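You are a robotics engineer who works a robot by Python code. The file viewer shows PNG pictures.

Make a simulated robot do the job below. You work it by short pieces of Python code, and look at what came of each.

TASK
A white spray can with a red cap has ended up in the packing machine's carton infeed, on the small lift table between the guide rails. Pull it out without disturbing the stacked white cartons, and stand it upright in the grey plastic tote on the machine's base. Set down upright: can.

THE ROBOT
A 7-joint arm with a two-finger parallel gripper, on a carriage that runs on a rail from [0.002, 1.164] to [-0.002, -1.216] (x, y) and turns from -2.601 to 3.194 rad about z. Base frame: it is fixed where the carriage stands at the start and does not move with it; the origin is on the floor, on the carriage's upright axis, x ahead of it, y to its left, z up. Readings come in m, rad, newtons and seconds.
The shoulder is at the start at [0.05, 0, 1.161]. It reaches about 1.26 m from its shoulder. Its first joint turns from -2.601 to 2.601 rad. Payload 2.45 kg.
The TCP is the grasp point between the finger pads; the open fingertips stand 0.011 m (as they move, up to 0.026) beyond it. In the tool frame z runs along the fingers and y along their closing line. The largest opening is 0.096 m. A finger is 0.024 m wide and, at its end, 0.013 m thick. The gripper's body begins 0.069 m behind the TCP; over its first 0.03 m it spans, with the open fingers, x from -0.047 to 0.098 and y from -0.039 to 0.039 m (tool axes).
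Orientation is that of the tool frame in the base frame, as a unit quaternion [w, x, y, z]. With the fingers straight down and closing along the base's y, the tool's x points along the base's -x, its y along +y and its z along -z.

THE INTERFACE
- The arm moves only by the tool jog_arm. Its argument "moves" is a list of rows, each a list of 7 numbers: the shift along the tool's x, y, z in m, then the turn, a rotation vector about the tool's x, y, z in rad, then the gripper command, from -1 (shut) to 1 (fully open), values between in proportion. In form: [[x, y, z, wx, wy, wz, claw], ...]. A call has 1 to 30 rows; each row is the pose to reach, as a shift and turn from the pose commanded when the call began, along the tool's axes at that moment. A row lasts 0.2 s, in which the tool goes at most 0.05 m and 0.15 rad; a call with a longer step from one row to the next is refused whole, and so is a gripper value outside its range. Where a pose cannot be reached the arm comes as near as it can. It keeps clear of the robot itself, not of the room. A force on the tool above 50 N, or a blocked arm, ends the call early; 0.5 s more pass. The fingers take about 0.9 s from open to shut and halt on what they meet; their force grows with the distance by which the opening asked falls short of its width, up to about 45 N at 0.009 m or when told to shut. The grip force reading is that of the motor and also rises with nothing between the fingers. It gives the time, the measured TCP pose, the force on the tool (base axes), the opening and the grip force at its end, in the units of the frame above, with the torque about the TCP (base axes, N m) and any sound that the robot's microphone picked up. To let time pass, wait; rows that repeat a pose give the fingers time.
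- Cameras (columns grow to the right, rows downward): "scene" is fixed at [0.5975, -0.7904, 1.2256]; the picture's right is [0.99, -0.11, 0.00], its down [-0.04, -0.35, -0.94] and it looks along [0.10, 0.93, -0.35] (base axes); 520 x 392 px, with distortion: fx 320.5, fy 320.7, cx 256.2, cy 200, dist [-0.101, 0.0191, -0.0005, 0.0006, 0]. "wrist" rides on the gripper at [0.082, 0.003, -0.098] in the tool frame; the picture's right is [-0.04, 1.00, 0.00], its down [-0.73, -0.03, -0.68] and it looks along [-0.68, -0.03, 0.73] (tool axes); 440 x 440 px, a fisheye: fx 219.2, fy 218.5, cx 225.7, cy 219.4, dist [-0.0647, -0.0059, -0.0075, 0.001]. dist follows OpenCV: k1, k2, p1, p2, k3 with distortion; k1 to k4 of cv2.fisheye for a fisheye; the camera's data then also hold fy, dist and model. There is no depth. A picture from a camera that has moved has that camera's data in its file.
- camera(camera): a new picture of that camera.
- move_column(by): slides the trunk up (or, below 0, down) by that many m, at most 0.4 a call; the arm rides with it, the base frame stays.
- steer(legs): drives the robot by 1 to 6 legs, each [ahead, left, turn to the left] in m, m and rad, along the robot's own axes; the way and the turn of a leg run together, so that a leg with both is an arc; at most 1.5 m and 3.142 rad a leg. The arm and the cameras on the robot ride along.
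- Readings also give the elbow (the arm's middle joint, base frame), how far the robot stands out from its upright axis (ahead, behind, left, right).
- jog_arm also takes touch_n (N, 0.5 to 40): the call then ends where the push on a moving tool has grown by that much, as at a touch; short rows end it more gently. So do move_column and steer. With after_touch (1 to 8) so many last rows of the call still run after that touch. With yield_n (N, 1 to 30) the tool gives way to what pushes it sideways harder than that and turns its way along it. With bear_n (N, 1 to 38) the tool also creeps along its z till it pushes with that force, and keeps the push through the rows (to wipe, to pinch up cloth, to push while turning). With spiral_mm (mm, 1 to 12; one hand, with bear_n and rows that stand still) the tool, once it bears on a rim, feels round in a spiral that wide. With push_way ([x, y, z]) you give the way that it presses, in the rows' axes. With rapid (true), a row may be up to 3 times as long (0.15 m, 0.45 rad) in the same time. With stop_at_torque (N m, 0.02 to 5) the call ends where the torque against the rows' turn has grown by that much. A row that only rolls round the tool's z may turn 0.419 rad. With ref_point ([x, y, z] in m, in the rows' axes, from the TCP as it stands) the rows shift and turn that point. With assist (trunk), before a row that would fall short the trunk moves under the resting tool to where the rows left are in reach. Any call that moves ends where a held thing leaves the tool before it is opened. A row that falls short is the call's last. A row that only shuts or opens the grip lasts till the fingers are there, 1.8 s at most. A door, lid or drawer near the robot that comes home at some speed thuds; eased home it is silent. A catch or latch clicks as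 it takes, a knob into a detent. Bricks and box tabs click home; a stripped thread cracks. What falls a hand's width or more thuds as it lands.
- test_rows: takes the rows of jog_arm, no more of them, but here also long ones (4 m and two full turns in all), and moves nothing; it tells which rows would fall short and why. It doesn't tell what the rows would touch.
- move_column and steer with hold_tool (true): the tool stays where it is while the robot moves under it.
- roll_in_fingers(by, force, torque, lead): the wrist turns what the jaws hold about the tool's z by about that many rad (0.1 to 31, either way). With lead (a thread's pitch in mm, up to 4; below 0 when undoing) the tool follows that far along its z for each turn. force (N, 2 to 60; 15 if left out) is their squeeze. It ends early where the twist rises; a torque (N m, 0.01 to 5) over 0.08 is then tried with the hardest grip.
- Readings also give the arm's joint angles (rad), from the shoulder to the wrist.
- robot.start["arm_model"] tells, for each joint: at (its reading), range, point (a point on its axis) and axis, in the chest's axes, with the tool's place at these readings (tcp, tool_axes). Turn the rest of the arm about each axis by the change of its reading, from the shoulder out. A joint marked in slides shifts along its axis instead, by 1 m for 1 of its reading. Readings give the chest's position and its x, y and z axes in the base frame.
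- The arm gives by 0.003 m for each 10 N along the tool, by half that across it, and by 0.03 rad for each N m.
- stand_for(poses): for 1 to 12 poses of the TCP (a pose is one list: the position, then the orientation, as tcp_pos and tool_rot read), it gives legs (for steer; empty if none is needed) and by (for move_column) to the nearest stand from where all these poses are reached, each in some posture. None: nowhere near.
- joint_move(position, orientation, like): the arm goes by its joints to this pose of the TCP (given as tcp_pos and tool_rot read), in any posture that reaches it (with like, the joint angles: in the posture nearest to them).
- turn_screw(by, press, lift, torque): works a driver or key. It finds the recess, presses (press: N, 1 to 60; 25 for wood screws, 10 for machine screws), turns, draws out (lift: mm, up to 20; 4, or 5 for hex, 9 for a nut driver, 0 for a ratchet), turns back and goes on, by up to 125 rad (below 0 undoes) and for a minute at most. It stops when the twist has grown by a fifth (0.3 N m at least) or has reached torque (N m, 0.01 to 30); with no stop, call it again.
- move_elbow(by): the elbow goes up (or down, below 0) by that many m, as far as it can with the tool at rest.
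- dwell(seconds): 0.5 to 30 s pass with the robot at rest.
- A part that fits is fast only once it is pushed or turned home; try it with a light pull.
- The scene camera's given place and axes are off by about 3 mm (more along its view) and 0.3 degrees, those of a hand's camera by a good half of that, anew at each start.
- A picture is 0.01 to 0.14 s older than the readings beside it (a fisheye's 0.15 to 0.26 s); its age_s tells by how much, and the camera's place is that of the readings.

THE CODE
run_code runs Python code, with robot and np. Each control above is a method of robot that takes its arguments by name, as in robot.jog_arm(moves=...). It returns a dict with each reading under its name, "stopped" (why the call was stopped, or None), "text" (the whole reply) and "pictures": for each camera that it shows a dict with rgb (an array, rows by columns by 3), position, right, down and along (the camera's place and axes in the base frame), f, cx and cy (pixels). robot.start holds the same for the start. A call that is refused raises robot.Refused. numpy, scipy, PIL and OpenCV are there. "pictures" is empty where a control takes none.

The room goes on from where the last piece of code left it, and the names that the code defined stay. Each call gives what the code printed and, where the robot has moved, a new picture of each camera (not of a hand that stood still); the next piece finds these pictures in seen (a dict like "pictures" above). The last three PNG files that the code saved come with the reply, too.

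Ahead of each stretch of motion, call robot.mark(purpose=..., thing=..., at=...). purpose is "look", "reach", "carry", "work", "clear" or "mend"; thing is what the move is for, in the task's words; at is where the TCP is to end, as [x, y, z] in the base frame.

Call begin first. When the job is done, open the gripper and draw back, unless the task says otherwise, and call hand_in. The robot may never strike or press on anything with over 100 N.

Request:
begin()

```text
The code runs in /workdir/runs/start0.
clock: 0.0
tcp_pos: [0.732, -0.1694, 1.1669]
tool_rot: [0.0, 0.0, 1.0, 0.0]
force: [0.3, 0.3, 0.6]
moment: [0.0, 0.01, -0.01]
finger_gap: 0.096
finger_force: 0.2
joint angles: [0.244, 1.876, 0.138, 0.138, 0.0, -1.876, -0.244]
elbow: [0.636, -0.1452, 1.3537]
trunk travel left (down, up): [-0.666, 0.044]
robot x, y, heading: [-0.0002, -0.0026, -0.001]
stands out: [0.779, 0.219, 1.374, 1.426]
chest position: [0.0002, 0.0008, 1.1618]
chest axes: [[1.0, 0.0, 0.0], [0.0, 1.0, 0.0], [0.0, 0.0, 1.0]]
at 0 s; pictures: scene, wrist
```

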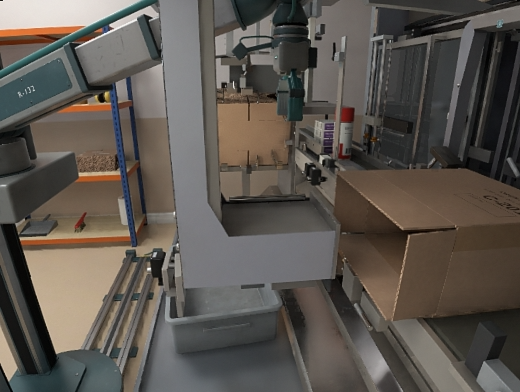

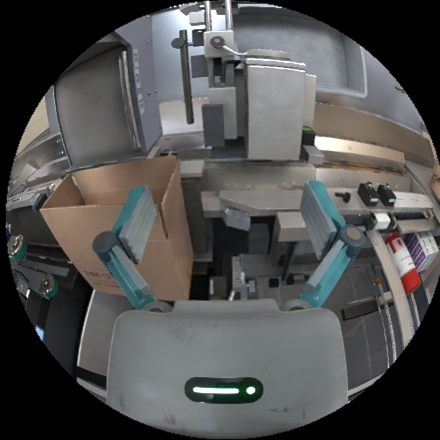

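```python
from PIL import Image
import cv2, json
s=robot.start
for k,v in s.items():
    if k!='pictures': print(k, v)
for c,p in s['pictures'].items():
    print(c,{k:v for k,v in p.items() if k!='rgb'})
def save(p,name,scale=2,box=None):
    im=Image.fromarray(np.asarray(p['rgb']).astype(np.uint8))
    if box: im=im.crop(box)
    im=im.resize((int(im.width*scale),int(im.height*scale)),Image.BICUBIC)
    im.save(name)
save(s['pictures']['scene'],'s0.png',3)
save(s['pictures']['wrist'],'w0.png',3)
save(s['pictures']['scene'],'s0z.png',8,(270,70,400,210))
```

```text
stopped None
text clock: 0.0
tcp_pos: [0.732, -0.1694, 1.1669]
tool_rot: [0.0, 0.0, 1.0, 0.0]
force: [0.3, 0.3, 0.6]
moment: [0.0, 0.01, -0.01]
finger_gap: 0.096
finger_force: 0.2
joint angles: [0.244, 1.876, 0.138, 0.138, 0.0, -1.876, -0.244]
elbow: [0.636, -0.1452, 1.3537]
trunk travel left (down, up): [-0.666, 0.044]
robot x, y, heading: [-0.0002, -0.0026, -0.001]
stands out: [0.779, 0.219, 1.374, 1.426]
chest position: [0.0002, 0.0008, 1.1618]
chest axes: [[1.0, 0.0, 0.0], [0.0, 1.0, 0.0], [0.0, 0.0, 1.0]]
clock 0.0
tcp_pos [0.732, -0.1694, 1.1669]
tool_rot [0.0, 0.0, 1.0, 0.0]
force [0.3, 0.3, 0.6]
moment [0.0, 0.01, -0.01]
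finger_gap 0.096
finger_force 0.2
joint angles [0.244, 1.876, 0.138, 0.138, 0.0, -1.876, -0.244]
elbow [0.636, -0.1452, 1.3537]
trunk travel left (down, up) [-0.666, 0.044]
robot x, y, heading [-0.0002, -0.0026, -0.001]
stands out [0.779, 0.219, 1.374, 1.426]
chest position [0.0002, 0.0008, 1.1618]
chest axes [[1.0, 0.0, 0.0], [0.0, 1.0, 0.0], [0.0, 0.0, 1.0]]
arm_model {'at': [0.24347, 1.8764, 0.1384, 0.1384, 0.0, -1.8764, -0.24347], 'range': [[-2.56563, 2.56563], [0.66323, 2.40855], [0.0, 0.29671], [0.0, 0.29671], [-2.86234, 2.86234], [-2.00713, 2.00713], [-3.00197, 3.00197]], 'point': [[0.05, 0.0, -0.13], [0.05, 0.0, 0.0], [0.4928, -0.11, 0.144], [0.6395, -0.1465, 0.1917], [0.6395, -0.1465, 0.1917], [0.732, -0.1695, 0.2217], [0.732, -0.1695, 0.1567]], 'axis': [[0.0, 0.0, -1.0], [-0.2411, -0.9705, 0.0], [0.9255, -0.23, 0.3009], [0.9255, -0.23, 0.3009], [0.9255, -0.23, 0.3009], [-0.2412, -0.9705, 0.0001], [0.0, -0.0001, -1.0]], 'slides': [False, False, True, True, False, False, False], 'tcp': [0.732, -0.1695, 0.0051], 'tool_axes': [[-1.0, 0.0, 0.0], [0.0, 1.0, -0.0001], [0.0, -0.0001, -1.0]]}
scene {'position': array([ 0.5975, -0.7904,  1.2256]), 'right': array([ 0.9939, -0.1102,  0.    ]), 'down': array([-0.0386, -0.3483, -0.9366]), 'along': array([ 0.1032,  0.9309, -0.3505]), 'f': 320.5, 'cx': 256.2, 'cy': 200.0, 'fy': 320.7, 'dist': array([-0.101 ,  0.0191, -0.0005,  0.0006,  0.    ]), 'model': 'radial', 'age_s': 0.033}
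wrist {'position': array([ 0.6514, -0.166 ,  1.2658]), 'right': array([ 0.0398,  0.9992, -0.0012]), 'down': array([ 0.7332, -0.0285,  0.6795]), 'along': array([ 0.679 , -0.0279, -0.7336]), 'f': 219.2, 'cx': 225.7, 'cy': 219.4, 'fy': 218.5, 'dist': array([-0.0647, -0.0059, -0.0075,  0.001 ]), 'model': 'fisheye', 'age_s': 0.174}
at 0 s; pictures: s0.png, w0.png, s0z.png
```

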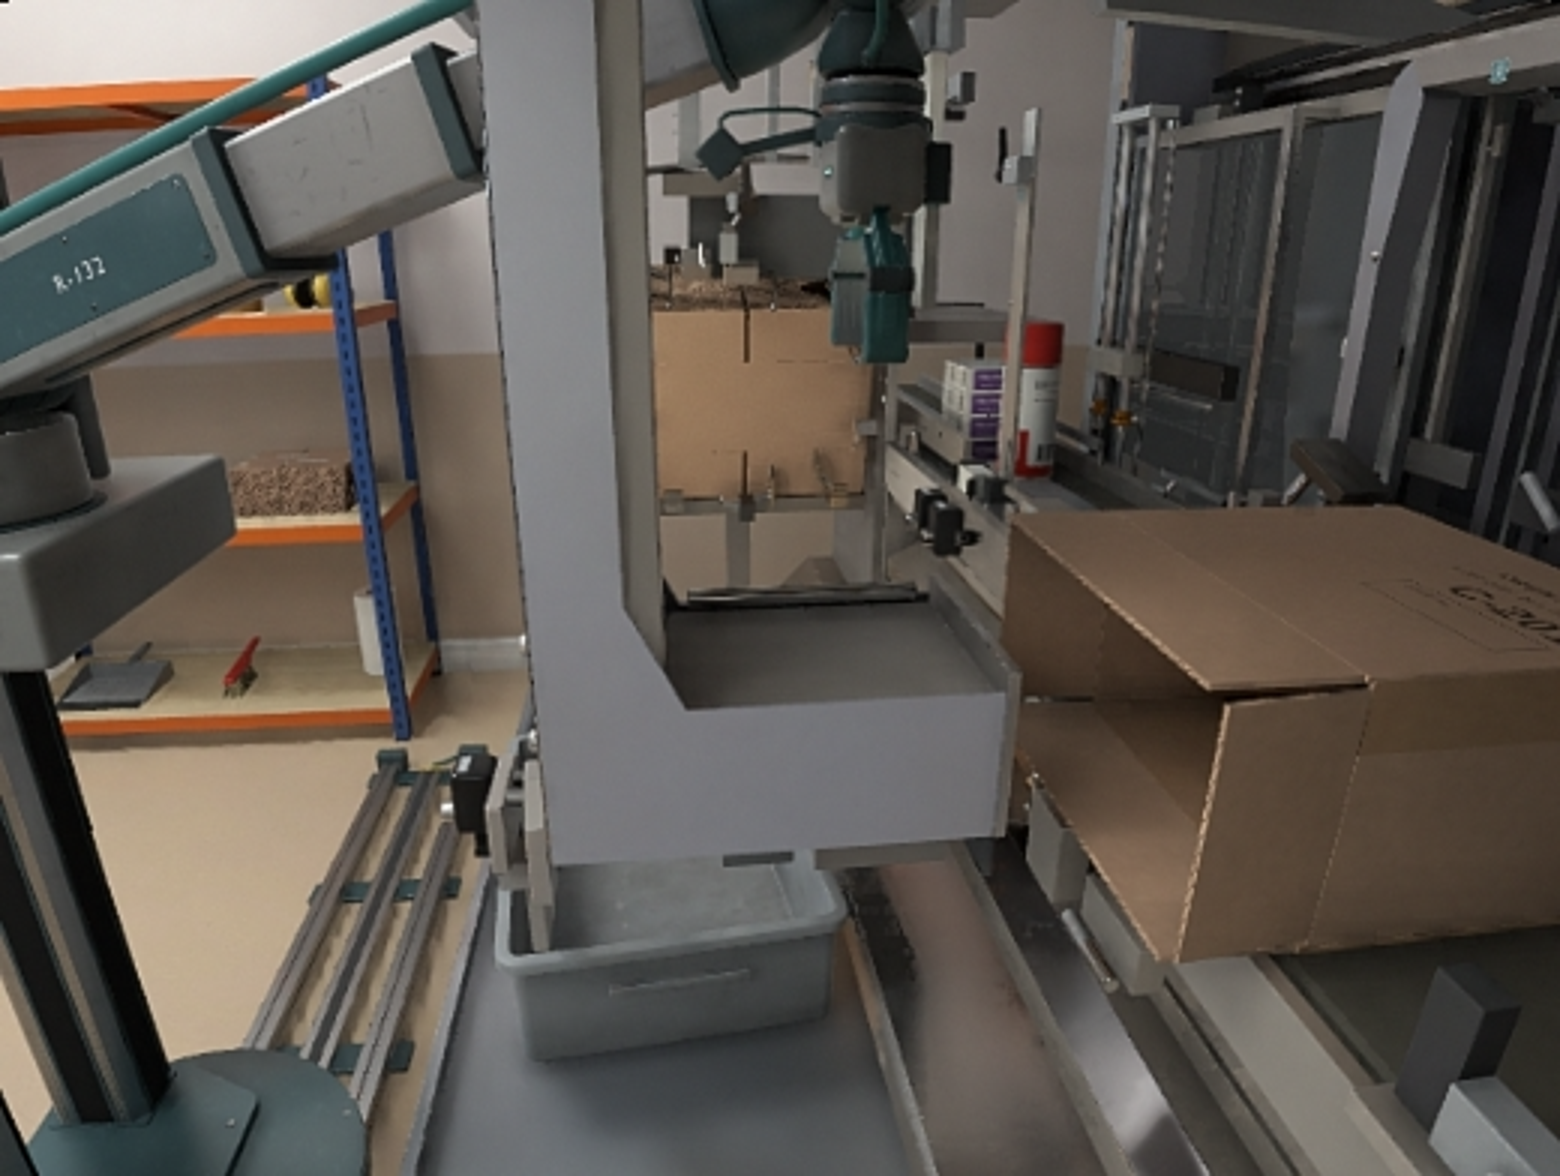

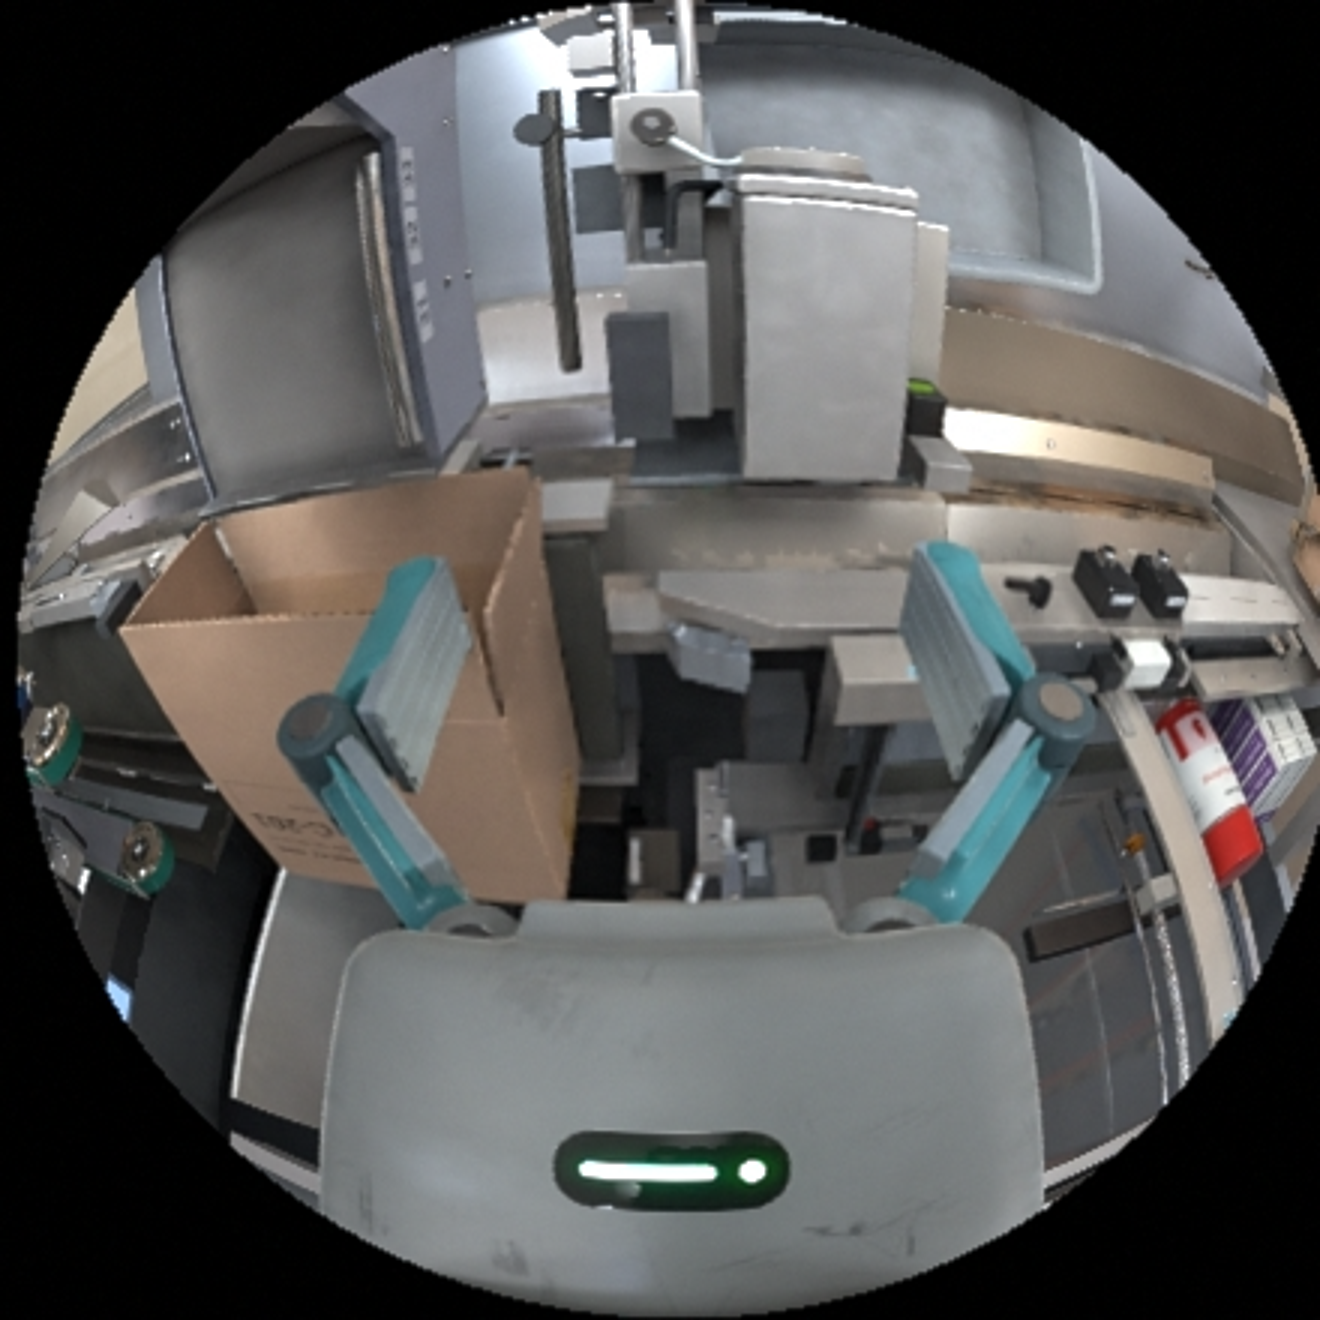

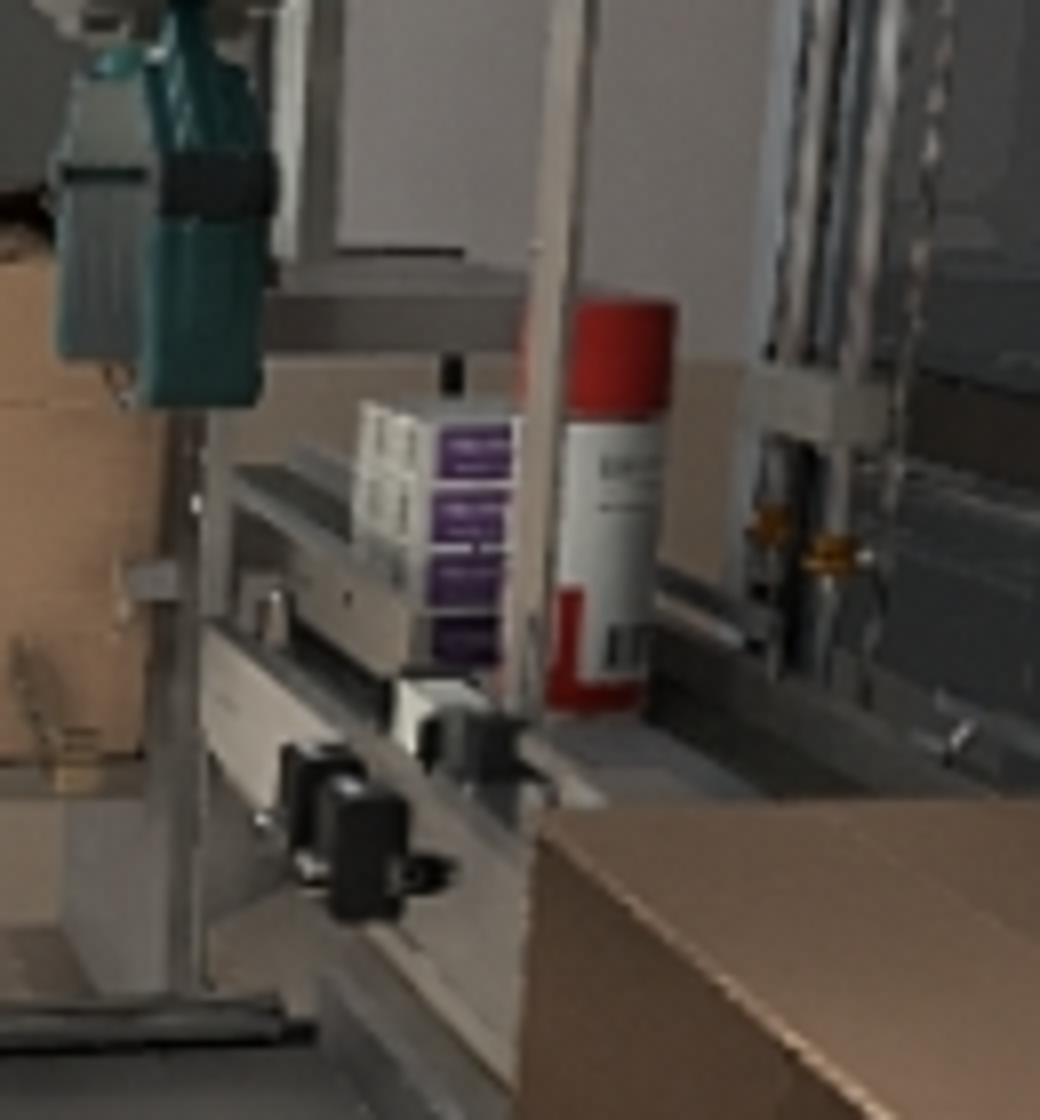

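```python
from scipy.spatial.transform import Rotation as Rot
def K(p): return np.array([[p['f'],0,p['cx']],[0,p.get('fy',p['f']),p['cy']],[0,0,1.]])
def Rc(p): return np.array([p['right'],p['down'],p['along']]).T
def ray(p,u,v):
    if p['model']=='fisheye':
        x=(u-p['cx'])/p['f']; y=(v-p['cy'])/p['fy']; td=np.hypot(x,y); k=p['dist']
        t=td
        for i in range(50):
            f=t*(1+k[0]*t**2+k[1]*t**4+k[2]*t**6+k[3]*t**8)-td
            df=1+3*k[0]*t**2+5*k[1]*t**4+7*k[2]*t**6+9*k[3]*t**8
            t-=f/df
        d=np.array([np.sin(t)*x/max(td,1e-9),np.sin(t)*y/max(td,1e-9),np.cos(t)])
    else:
        q=cv2.undistortPoints(np.array([[[u,v]]],float),K(p),np.array(p['dist']))[0,0]
        d=np.array([q[0],q[1],1.])
    d=Rc(p)@d
    return np.array(p['position']),d/np.linalg.norm(d)
def proj(p,X):
    X=np.atleast_2d(np.array(X,float)); c=(X-np.array(p['position']))@Rc(p)
    if p['model']=='fisheye':
        r=np.hypot(c[:,0],c[:,1]); t=np.arctan2(r,c[:,2]); k=p['dist']
        td=t*(1+k[0]*t**2+k[1]*t**4+k[2]*t**6+k[3]*t**8)
        td=np.where(t>1.45,10,td)
        return np.c_[p['cx']+p['f']*td*c[:,0]/np.maximum(r,1e-9),p['cy']+p['fy']*td*c[:,1]/np.maximum(r,1e-9)]
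    x=c[:,0]/c[:,2]; y=c[:,1]/c[:,2]; k1,k2,p1,p2,k3=p['dist']; r2=x*x+y*y
    g=1+k1*r2+k2*r2**2+k3*r2**3
    return np.c_[p['cx']+p['f']*(x*g+2*p1*x*y+p2*(r2+2*x*x)),p['cy']+p['fy']*(y*g+p1*(r2+2*y*y)+2*p2*x*y)]
def tri(*obs):
    A=np.zeros((3,3));b=np.zeros(3);rs=[]
    for p,u,v in obs:
        o,d=ray(p,u,v);M=np.eye(3)-np.outer(d,d);A+=M;b+=M@o;rs.append((o,M))
    X=np.linalg.solve(A,b)
    return X.round(4),[round(float(np.linalg.norm(M@(X-o))),4) for o,M in rs]
def onplane(p,u,v,ax,val):
    o,d=ray(p,u,v);return (o+d*(val-o[ax])/d[ax]).round(4)
def rect(p,target,fov=60,n=900,up=(0,0,1)):
    a=np.array(target,float)-p['position'];a/=np.linalg.norm(a)
    r=np.cross(a,up);r/=np.linalg.norm(r);d=np.cross(a,r)
    f=n/2/np.tan(np.radians(fov/2))
    uu,vv=np.meshgrid(np.arange(n),np.arange(n))
    D=((uu-n/2)/f)[...,None]*r+((vv-n/2)/f)[...,None]*d+a
    q=proj(p,D.reshape(-1,3)+p['position']).reshape(n,n,2).astype(np.float32)
    im=cv2.remap(np.asarray(p['rgb']).astype(np.uint8),q[...,0],q[...,1],cv2.INTER_CUBIC)
    return dict(rgb=im,position=np.array(p['position']),right=r,down=d,along=a,f=f,fy=f,cx=n/2,cy=n/2,dist=np.zeros(5),model='radial')
from PIL import ImageDraw
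def zoom(p,name,box,scale,step=10,pts=None):
    im=Image.fromarray(np.asarray(p['rgb']).astype(np.uint8)).crop(box)
    im=im.resize((im.width*scale,im.height*scale),Image.BICUBIC);d=ImageDraw.Draw(im)
    for u in range(-(-box[0]//step)*step,box[2],step):
        x=(u-box[0]+.5)*scale;d.line([x,0,x,8],fill='yellow');d.text((x+2,8),str(u),fill='yellow')
        for v in range(-(-box[1]//step)*step,box[3],step):
            y=(v-box[1]+.5)*scale;d.ellipse([x-1,y-1,x+1,y+1],fill='yellow')
    for v in range(-(-box[1]//step)*step,box[3],step):
        y=(v-box[1]+.5)*scale;d.line([0,y,8,y],fill='yellow');d.text((10,y-5),str(v),fill='yellow')
    if pts is not None:
        for u,v in proj(p,pts):
            x=(u-box[0]+.5)*scale;y=(v-box[1]+.5)*scale;d.ellipse([x-1.5,y-1.5,x+1.5,y+1.5],fill='lime')
    im.save(name)
S0=s['pictures']['scene'];W0=s['pictures']['wrist']
print('cap top',tri((S0,347.5,107.5),(W0,414,290)))
print('can bottom',tri((S0,344,158),(W0,392,237)))
zoom(W0,'a.png',(330,170,440,360),7)
zoom(S0,'b.png',(140,250,310,380),7)
zoom(W0,'c.png',(190,0,400,170),6)
```

```text
cap top (array([1.0387, 0.3092, 1.141 ]), [0.0012, 0.0012])
can bottom (array([1.0327, 0.2991, 0.9598]), [0.0073, 0.0073])
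at 0 s; pictures: a.png, b.png, c.png
```

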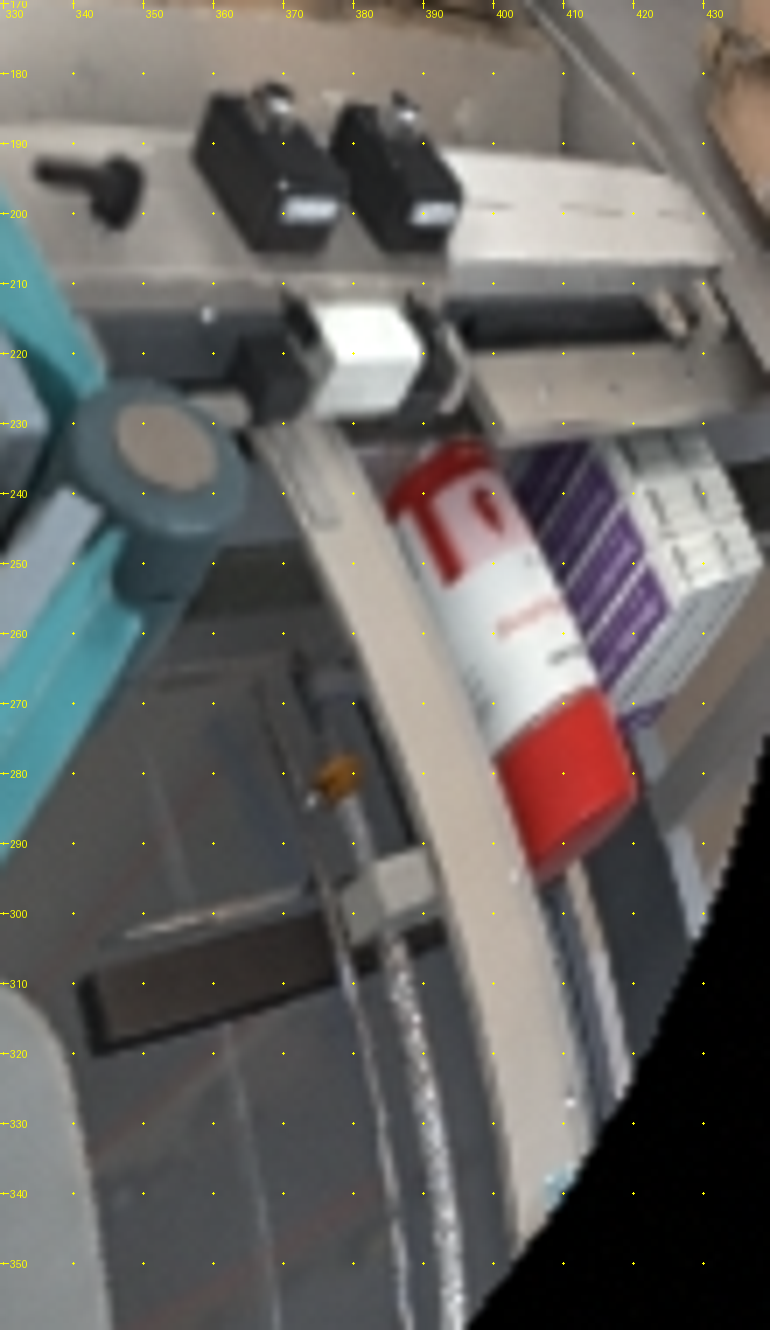

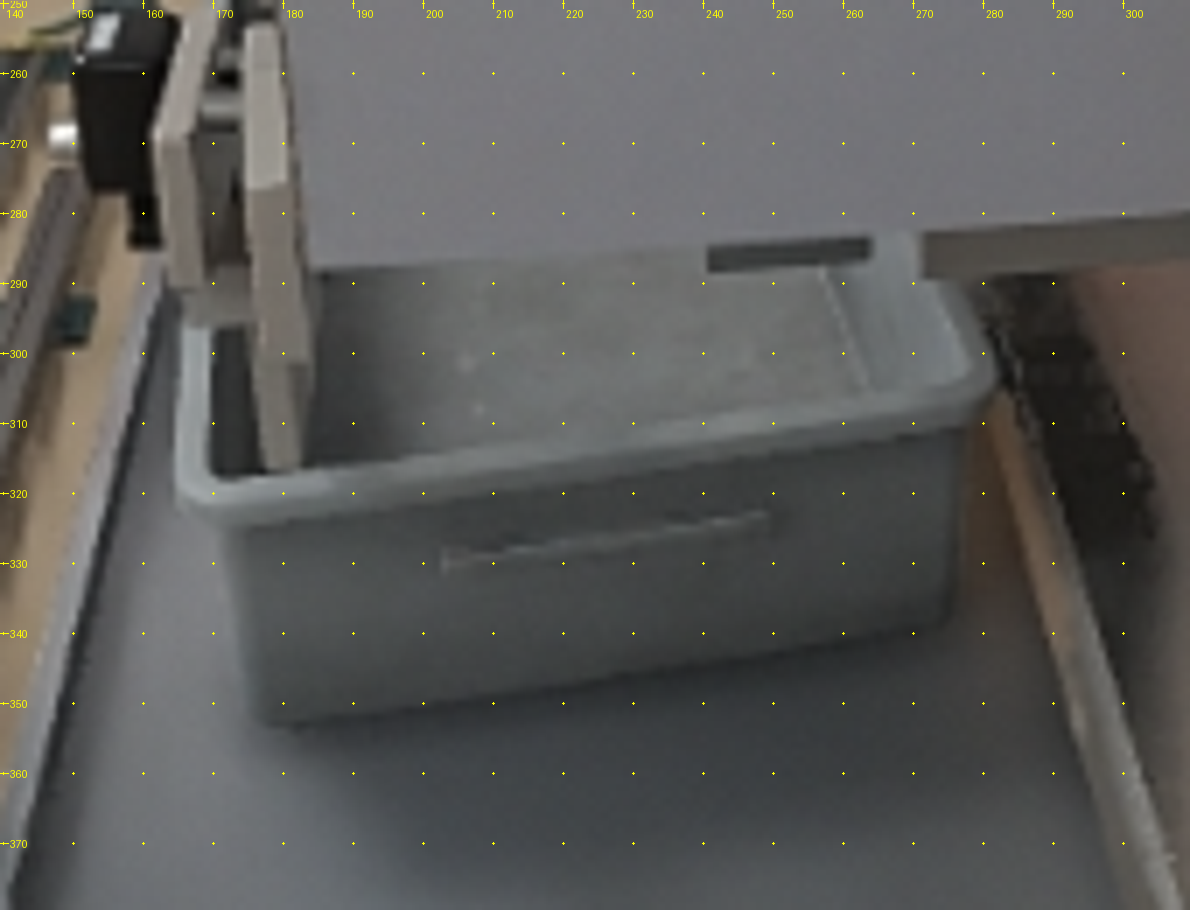

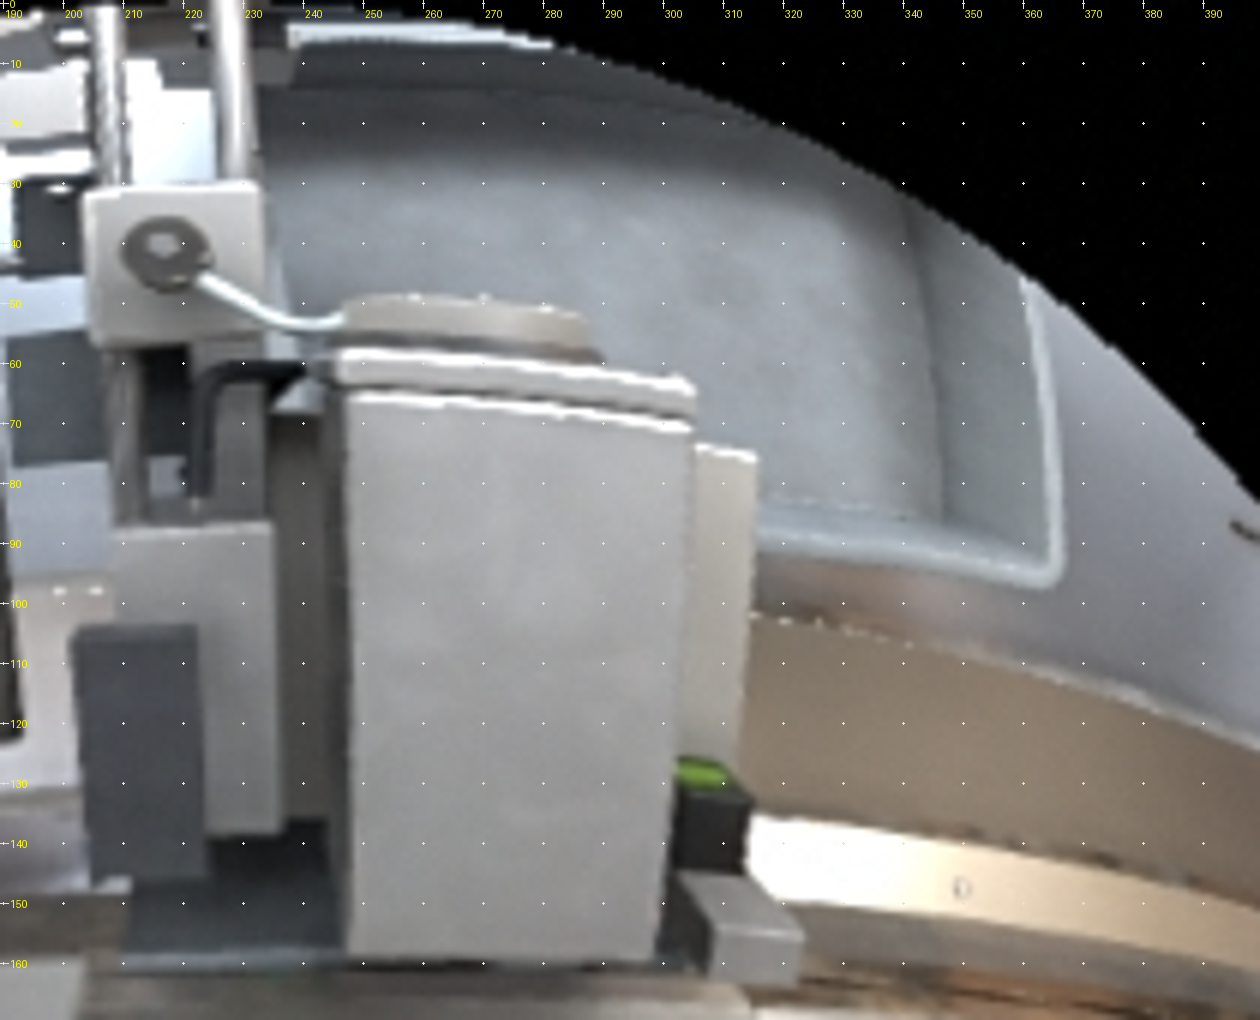

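```python
R1=rect(W0,W0['position']+np.array([0,0,-1.]),fov=125,n=1400,up=(1,0,0))
zoom(R1,'a.png',(0,0,1400,850),1,step=50)
R2=rect(W0,[1.0,0.3,1.1],fov=70,n=1000)
zoom(R2,'b.png',(0,0,1000,1000),1,step=50)
zoom(S0,'c.png',(200,0,420,210),6)
```

```text
at 0 s; pictures: a.png, b.png, c.png
```

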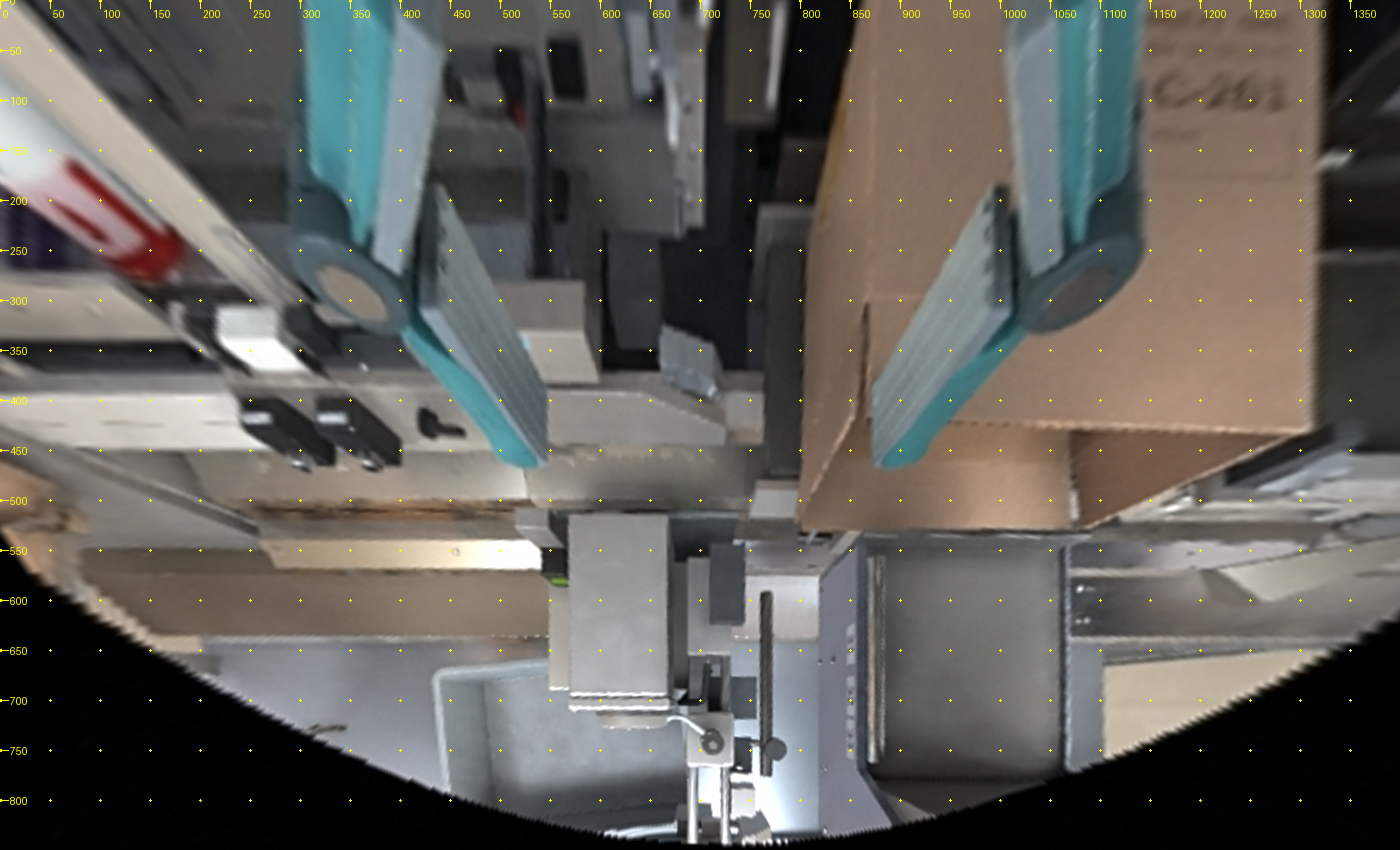

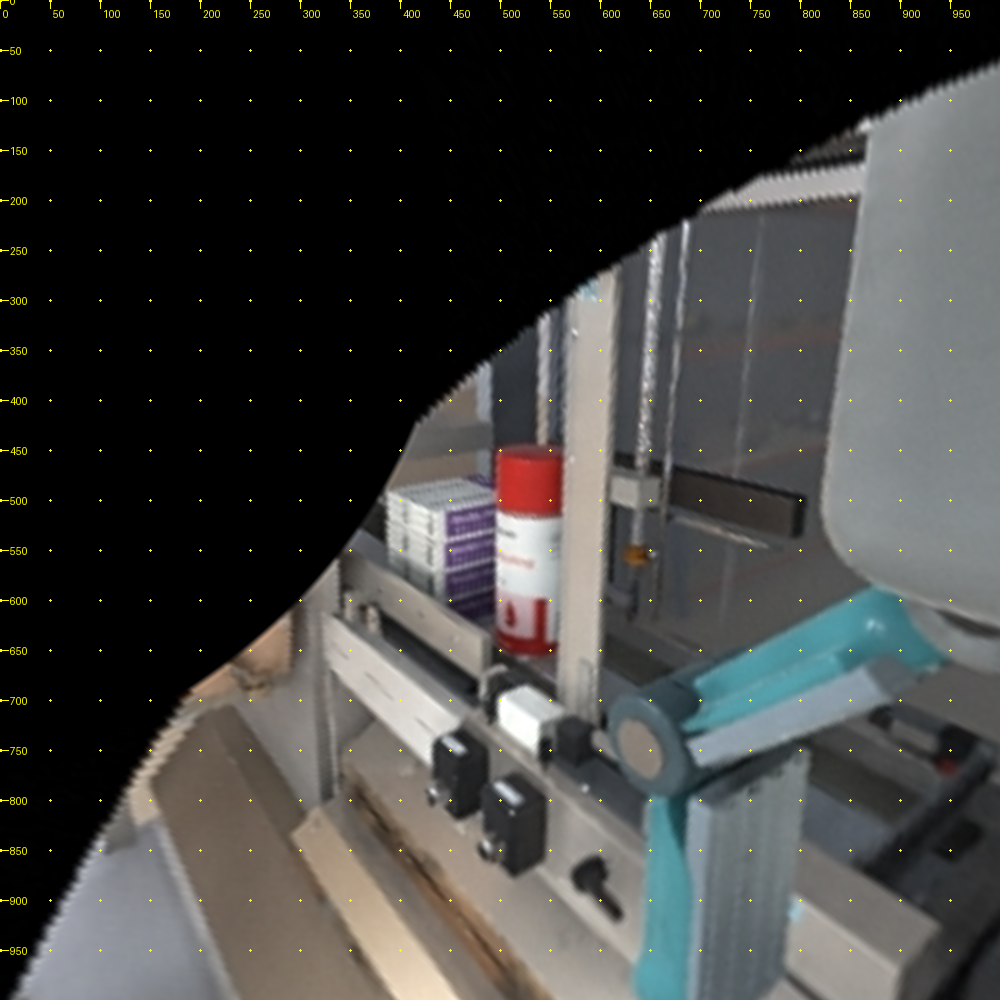

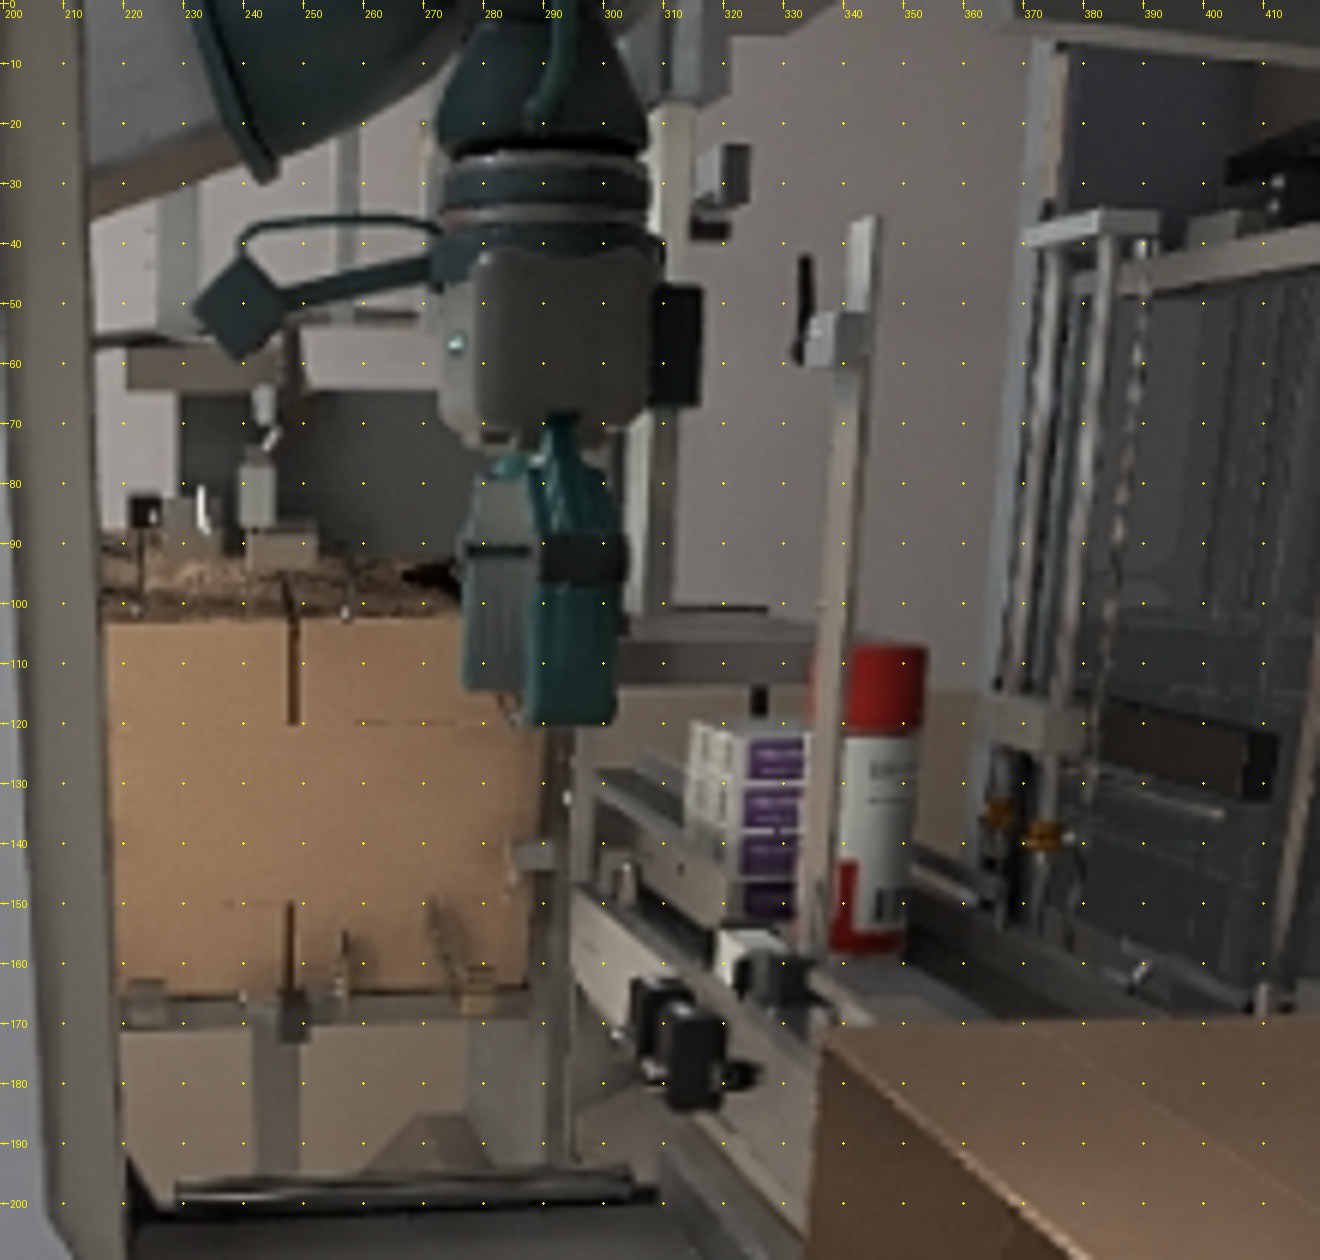

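```python
print('cap top',tri((S0,344.5,107),(R2,533,452)))
print('cap bottom',tri((S0,344,121),(R2,532,510)))
print('can bottom',tri((S0,341.5,156.5),(R2,530,642)))
print('bar screw',tri((S0,336.5,100.5),(R2,573,461)))
print('bar near edge',tri((S0,338,110),(R2,602,500)))
print('bar base',tri((S0,334,158),(R2,592,718)))
print('carton corner top',tri((S0,323.5,122),(R2,444,511)))
print('carton far corner top',tri((S0,315,120),(R2,387,492)))
print('sensor1',tri((S0,313,167.7),(R2,508,792)))
print('sensor2',tri((S0,309,163),(R2,455,744)))
print('orange',tri((S0,373,139),(R2,637,555)))
print('box corner',tri((S0,336.5,171.5),(W0,178,157)))
print('box corner2',tri((S0,401.5,229),(W0,42,209)))
for y in (0.15,0.2,0.25): print('bar top',onplane(S0,344,35.5,1,y))
# tote
for z in (0.3,0.35,0.4,0.45,0.5,0.55,0.6,0.65):
    print(z,'rim near L',onplane(S0,164,321,2,z),'rim near R',onplane(S0,283,305,2,z),'far R (wrist)',onplane(W0,367,98,2,z),'R (wrist)',onplane(W0,316,92,2,z),'L',onplane(W0,260,3,2,z))
for z in (0.25,0.3,0.35,0.4,0.45,0.5,0.55):
    print(z,'bot near L',onplane(S0,176,353.5,2,z),'bot near R',onplane(S0,275,338,2,z),'inner R',onplane(S0,257,288,2,z),'far R (wrist)',onplane(W0,347,86,2,z),'L',onplane(W0,260,14,2,z))
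```

```text
cap top (array([1.0131, 0.2722, 1.1455]), [0.001, 0.001])
cap bottom (array([1.0145, 0.2727, 1.0976]), [0.0027, 0.0027])
can bottom (array([1.0174, 0.2764, 0.9739]), [0.0025, 0.0025])
bar screw (array([0.935 , 0.1397, 1.1733]), [0.0016, 0.0016])
bar near edge (array([0.9344, 0.1156, 1.1514]), [0.002, 0.002])
bar base (array([0.9334, 0.1155, 1.0099]), [0.0011, 0.0011])
carton corner top (array([0.9623, 0.3294, 1.0899]), [0.0001, 0.0001])
carton far corner top (array([0.9596, 0.4267, 1.0858]), [0.0002, 0.0002])
sensor1 (array([0.8723, 0.1227, 0.9794]), [0.0011, 0.0011])
sensor2 (array([0.8755, 0.1838, 0.9781]), [0.0, 0.0])
orange (array([1.1158, 0.2469, 1.0413]), [0.0008, 0.0008])
box corner (array([ 0.7841, -0.2314,  1.0542]), [0.029, 0.029])
box corner2 (array([ 0.7983, -0.4859,  1.0683]), [0.0004, 0.0004])
bar top [0.9488 0.15   1.3524]
bar top [0.9674 0.2    1.3591]
bar top [0.9861 0.25   1.3659]
0.3 rim near L [0.3316 0.2862 0.3   ] rim near R [0.8418 0.3387 0.3   ] far R (wrist) [0.7306 0.548  0.3   ] R (wrist) [0.7682 0.2399 0.3   ] L [ 0.289  -0.0061  0.3   ]
0.35 rim near L [0.346  0.2281 0.35  ] rim near R [0.8286 0.2777 0.35  ] far R (wrist) [0.7265 0.511  0.35  ] R (wrist) [0.7622 0.2189 0.35  ] L [ 0.3077 -0.0144  0.35  ]
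0.4 rim near L [0.3603 0.1699 0.4   ] rim near R [0.8154 0.2167 0.4   ] far R (wrist) [0.7224 0.474  0.4   ] R (wrist) [0.7561 0.1979 0.4   ] L [ 0.3265 -0.0227  0.4   ]
0.45 rim near L [0.3747 0.1117 0.45  ] rim near R [0.8022 0.1557 0.45  ] far R (wrist) [0.7183 0.4371 0.45  ] R (wrist) [0.7501 0.1769 0.45  ] L [ 0.3453 -0.0309  0.45  ]
0.5 rim near L [0.3891 0.0536 0.5   ] rim near R [0.789  0.0947 0.5   ] far R (wrist) [0.7142 0.4001 0.5   ] R (wrist) [0.744  0.1559 0.5   ] L [ 0.364  -0.0392  0.5   ]
0.55 rim near L [ 0.4034 -0.0046  0.55  ] rim near R [0.7758 0.0337 0.55  ] far R (wrist) [0.7101 0.3632 0.55  ] R (wrist) [0.738  0.1348 0.55  ] L [ 0.3828 -0.0475  0.55  ]
0.6 rim near L [ 0.4178 -0.0627  0.6   ] rim near R [ 0.7626 -0.0272  0.6   ] far R (wrist) [0.706  0.3262 0.6   ] R (wrist) [0.7319 0.1138 0.6   ] L [ 0.4016 -0.0558  0.6   ]
0.65 rim near L [ 0.4322 -0.1209  0.65  ] rim near R [ 0.7494 -0.0882  0.65  ] far R (wrist) [0.7019 0.2892 0.65  ] R (wrist) [0.7259 0.0928 0.65  ] L [ 0.4203 -0.0641  0.65  ]
0.25 bot near L [0.3904 0.1545 0.25  ] bot near R [0.784  0.1978 0.25  ] inner R [0.7495 0.5448 0.25  ] far R (wrist) [0.6998 0.4405 0.25  ] L [ 0.3557 -0.0035  0.25  ]
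0.3 bot near L [0.4011 0.1061 0.3   ] bot near R [0.7744 0.1471 0.3   ] inner R [0.7417 0.4764 0.3   ] far R (wrist) [0.6974 0.4107 0.3   ] L [ 0.3703 -0.0115  0.3   ]
0.35 bot near L [0.4117 0.0576 0.35  ] bot near R [0.7649 0.0965 0.35  ] inner R [0.7339 0.408  0.35  ] far R (wrist) [0.695  0.3808 0.35  ] L [ 0.3848 -0.0195  0.35  ]
0.4 bot near L [0.4223 0.0092 0.4   ] bot near R [0.7553 0.0458 0.4   ] inner R [0.7261 0.3395 0.4   ] far R (wrist) [0.6926 0.351  0.4   ] L [ 0.3994 -0.0275  0.4   ]
0.45 bot near L [ 0.4329 -0.0392  0.45  ] bot near R [ 0.7458 -0.0048  0.45  ] inner R [0.7183 0.2711 0.45  ] far R (wrist) [0.6903 0.3211 0.45  ] L [ 0.4139 -0.0355  0.45  ]
0.5 bot near L [ 0.4435 -0.0876  0.5   ] bot near R [ 0.7362 -0.0554  0.5   ] inner R [0.7106 0.2027 0.5   ] far R (wrist) [0.6879 0.2913 0.5   ] L [ 0.4285 -0.0435  0.5   ]
0.55 bot near L [ 0.4541 -0.1361  0.55  ] bot near R [ 0.7267 -0.1061  0.55  ] inner R [0.7028 0.1342 0.55  ] far R (wrist) [0.6855 0.2614 0.55  ] L [ 0.443  -0.0515  0.55  ]
at 0 s; pictures: none, as the robot has not moved
```

```python
robot.mark(purpose="reach",thing="white spray can with a red cap",at=[0.732,0.13,1.167])
r=robot.steer(legs=[[0,0.30,0]])
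print(r['text'])
```

```text
clock: 2.3
tcp_pos: [0.7329, 0.12, 1.1666]
tool_rot: [-0.001, 0.002, 1.0, 0.0]
force: [0.1, -0.4, -0.7]
moment: [-0.01, -0.02, -0.02]
finger_gap: 0.096
finger_force: 0.0
joint angles: [0.244, 1.876, 0.138, 0.138, 0.0, -1.876, -0.244]
elbow: [0.6413, 0.1416, 1.3537]
trunk travel left (down, up): [-0.666, 0.044]
robot x, y, heading: [-0.0005, 0.2904, -0.003]
stands out: [0.779, 0.219, 1.083, 1.718]
chest position: [0.0011, 0.2921, 1.1603]
chest axes: [[1.0, -0.0036, 0.0], [0.0036, 1.0, -0.0001], [0.0, 0.0001, 1.0]]
at 2 s; pictures: scene, wrist
```

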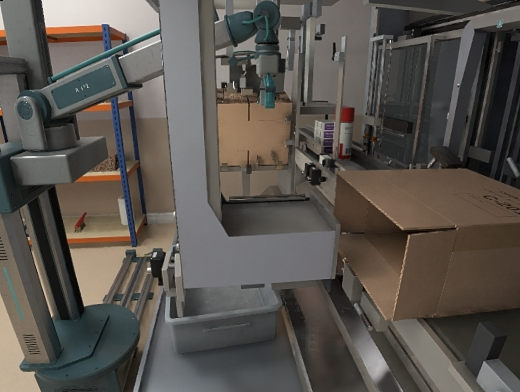

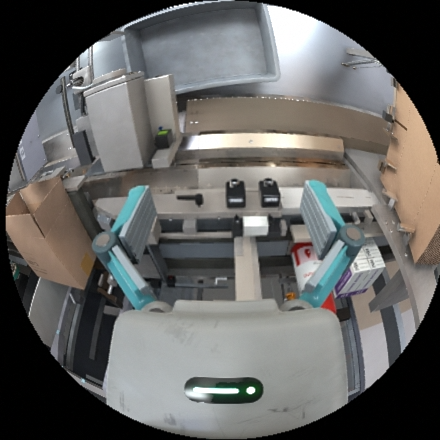

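```python
S1=seen['scene'];W1=seen['wrist']
print({k:v for k,v in W1.items() if k!='rgb'})
zoom(W1,'a.png',(50,0,310,180),5)
zoom(W1,'b.png',(200,160,440,400),5)
zoom(S1,'c.png',(200,0,420,210),6)
```

```text
{'position': array([0.6497, 0.1234, 1.2664]), 'right': array([4.44e-02, 9.99e-01, 3.00e-04]), 'down': array([ 0.7328, -0.0328,  0.6796]), 'along': array([ 0.6789, -0.03  , -0.7335]), 'f': 219.2, 'cx': 225.7, 'cy': 219.4, 'fy': 218.5, 'dist': array([-0.0647, -0.0059, -0.0075,  0.001 ]), 'model': 'fisheye', 'age_s': 0.191}
at 2 s; pictures: a.png, b.png, c.png
```

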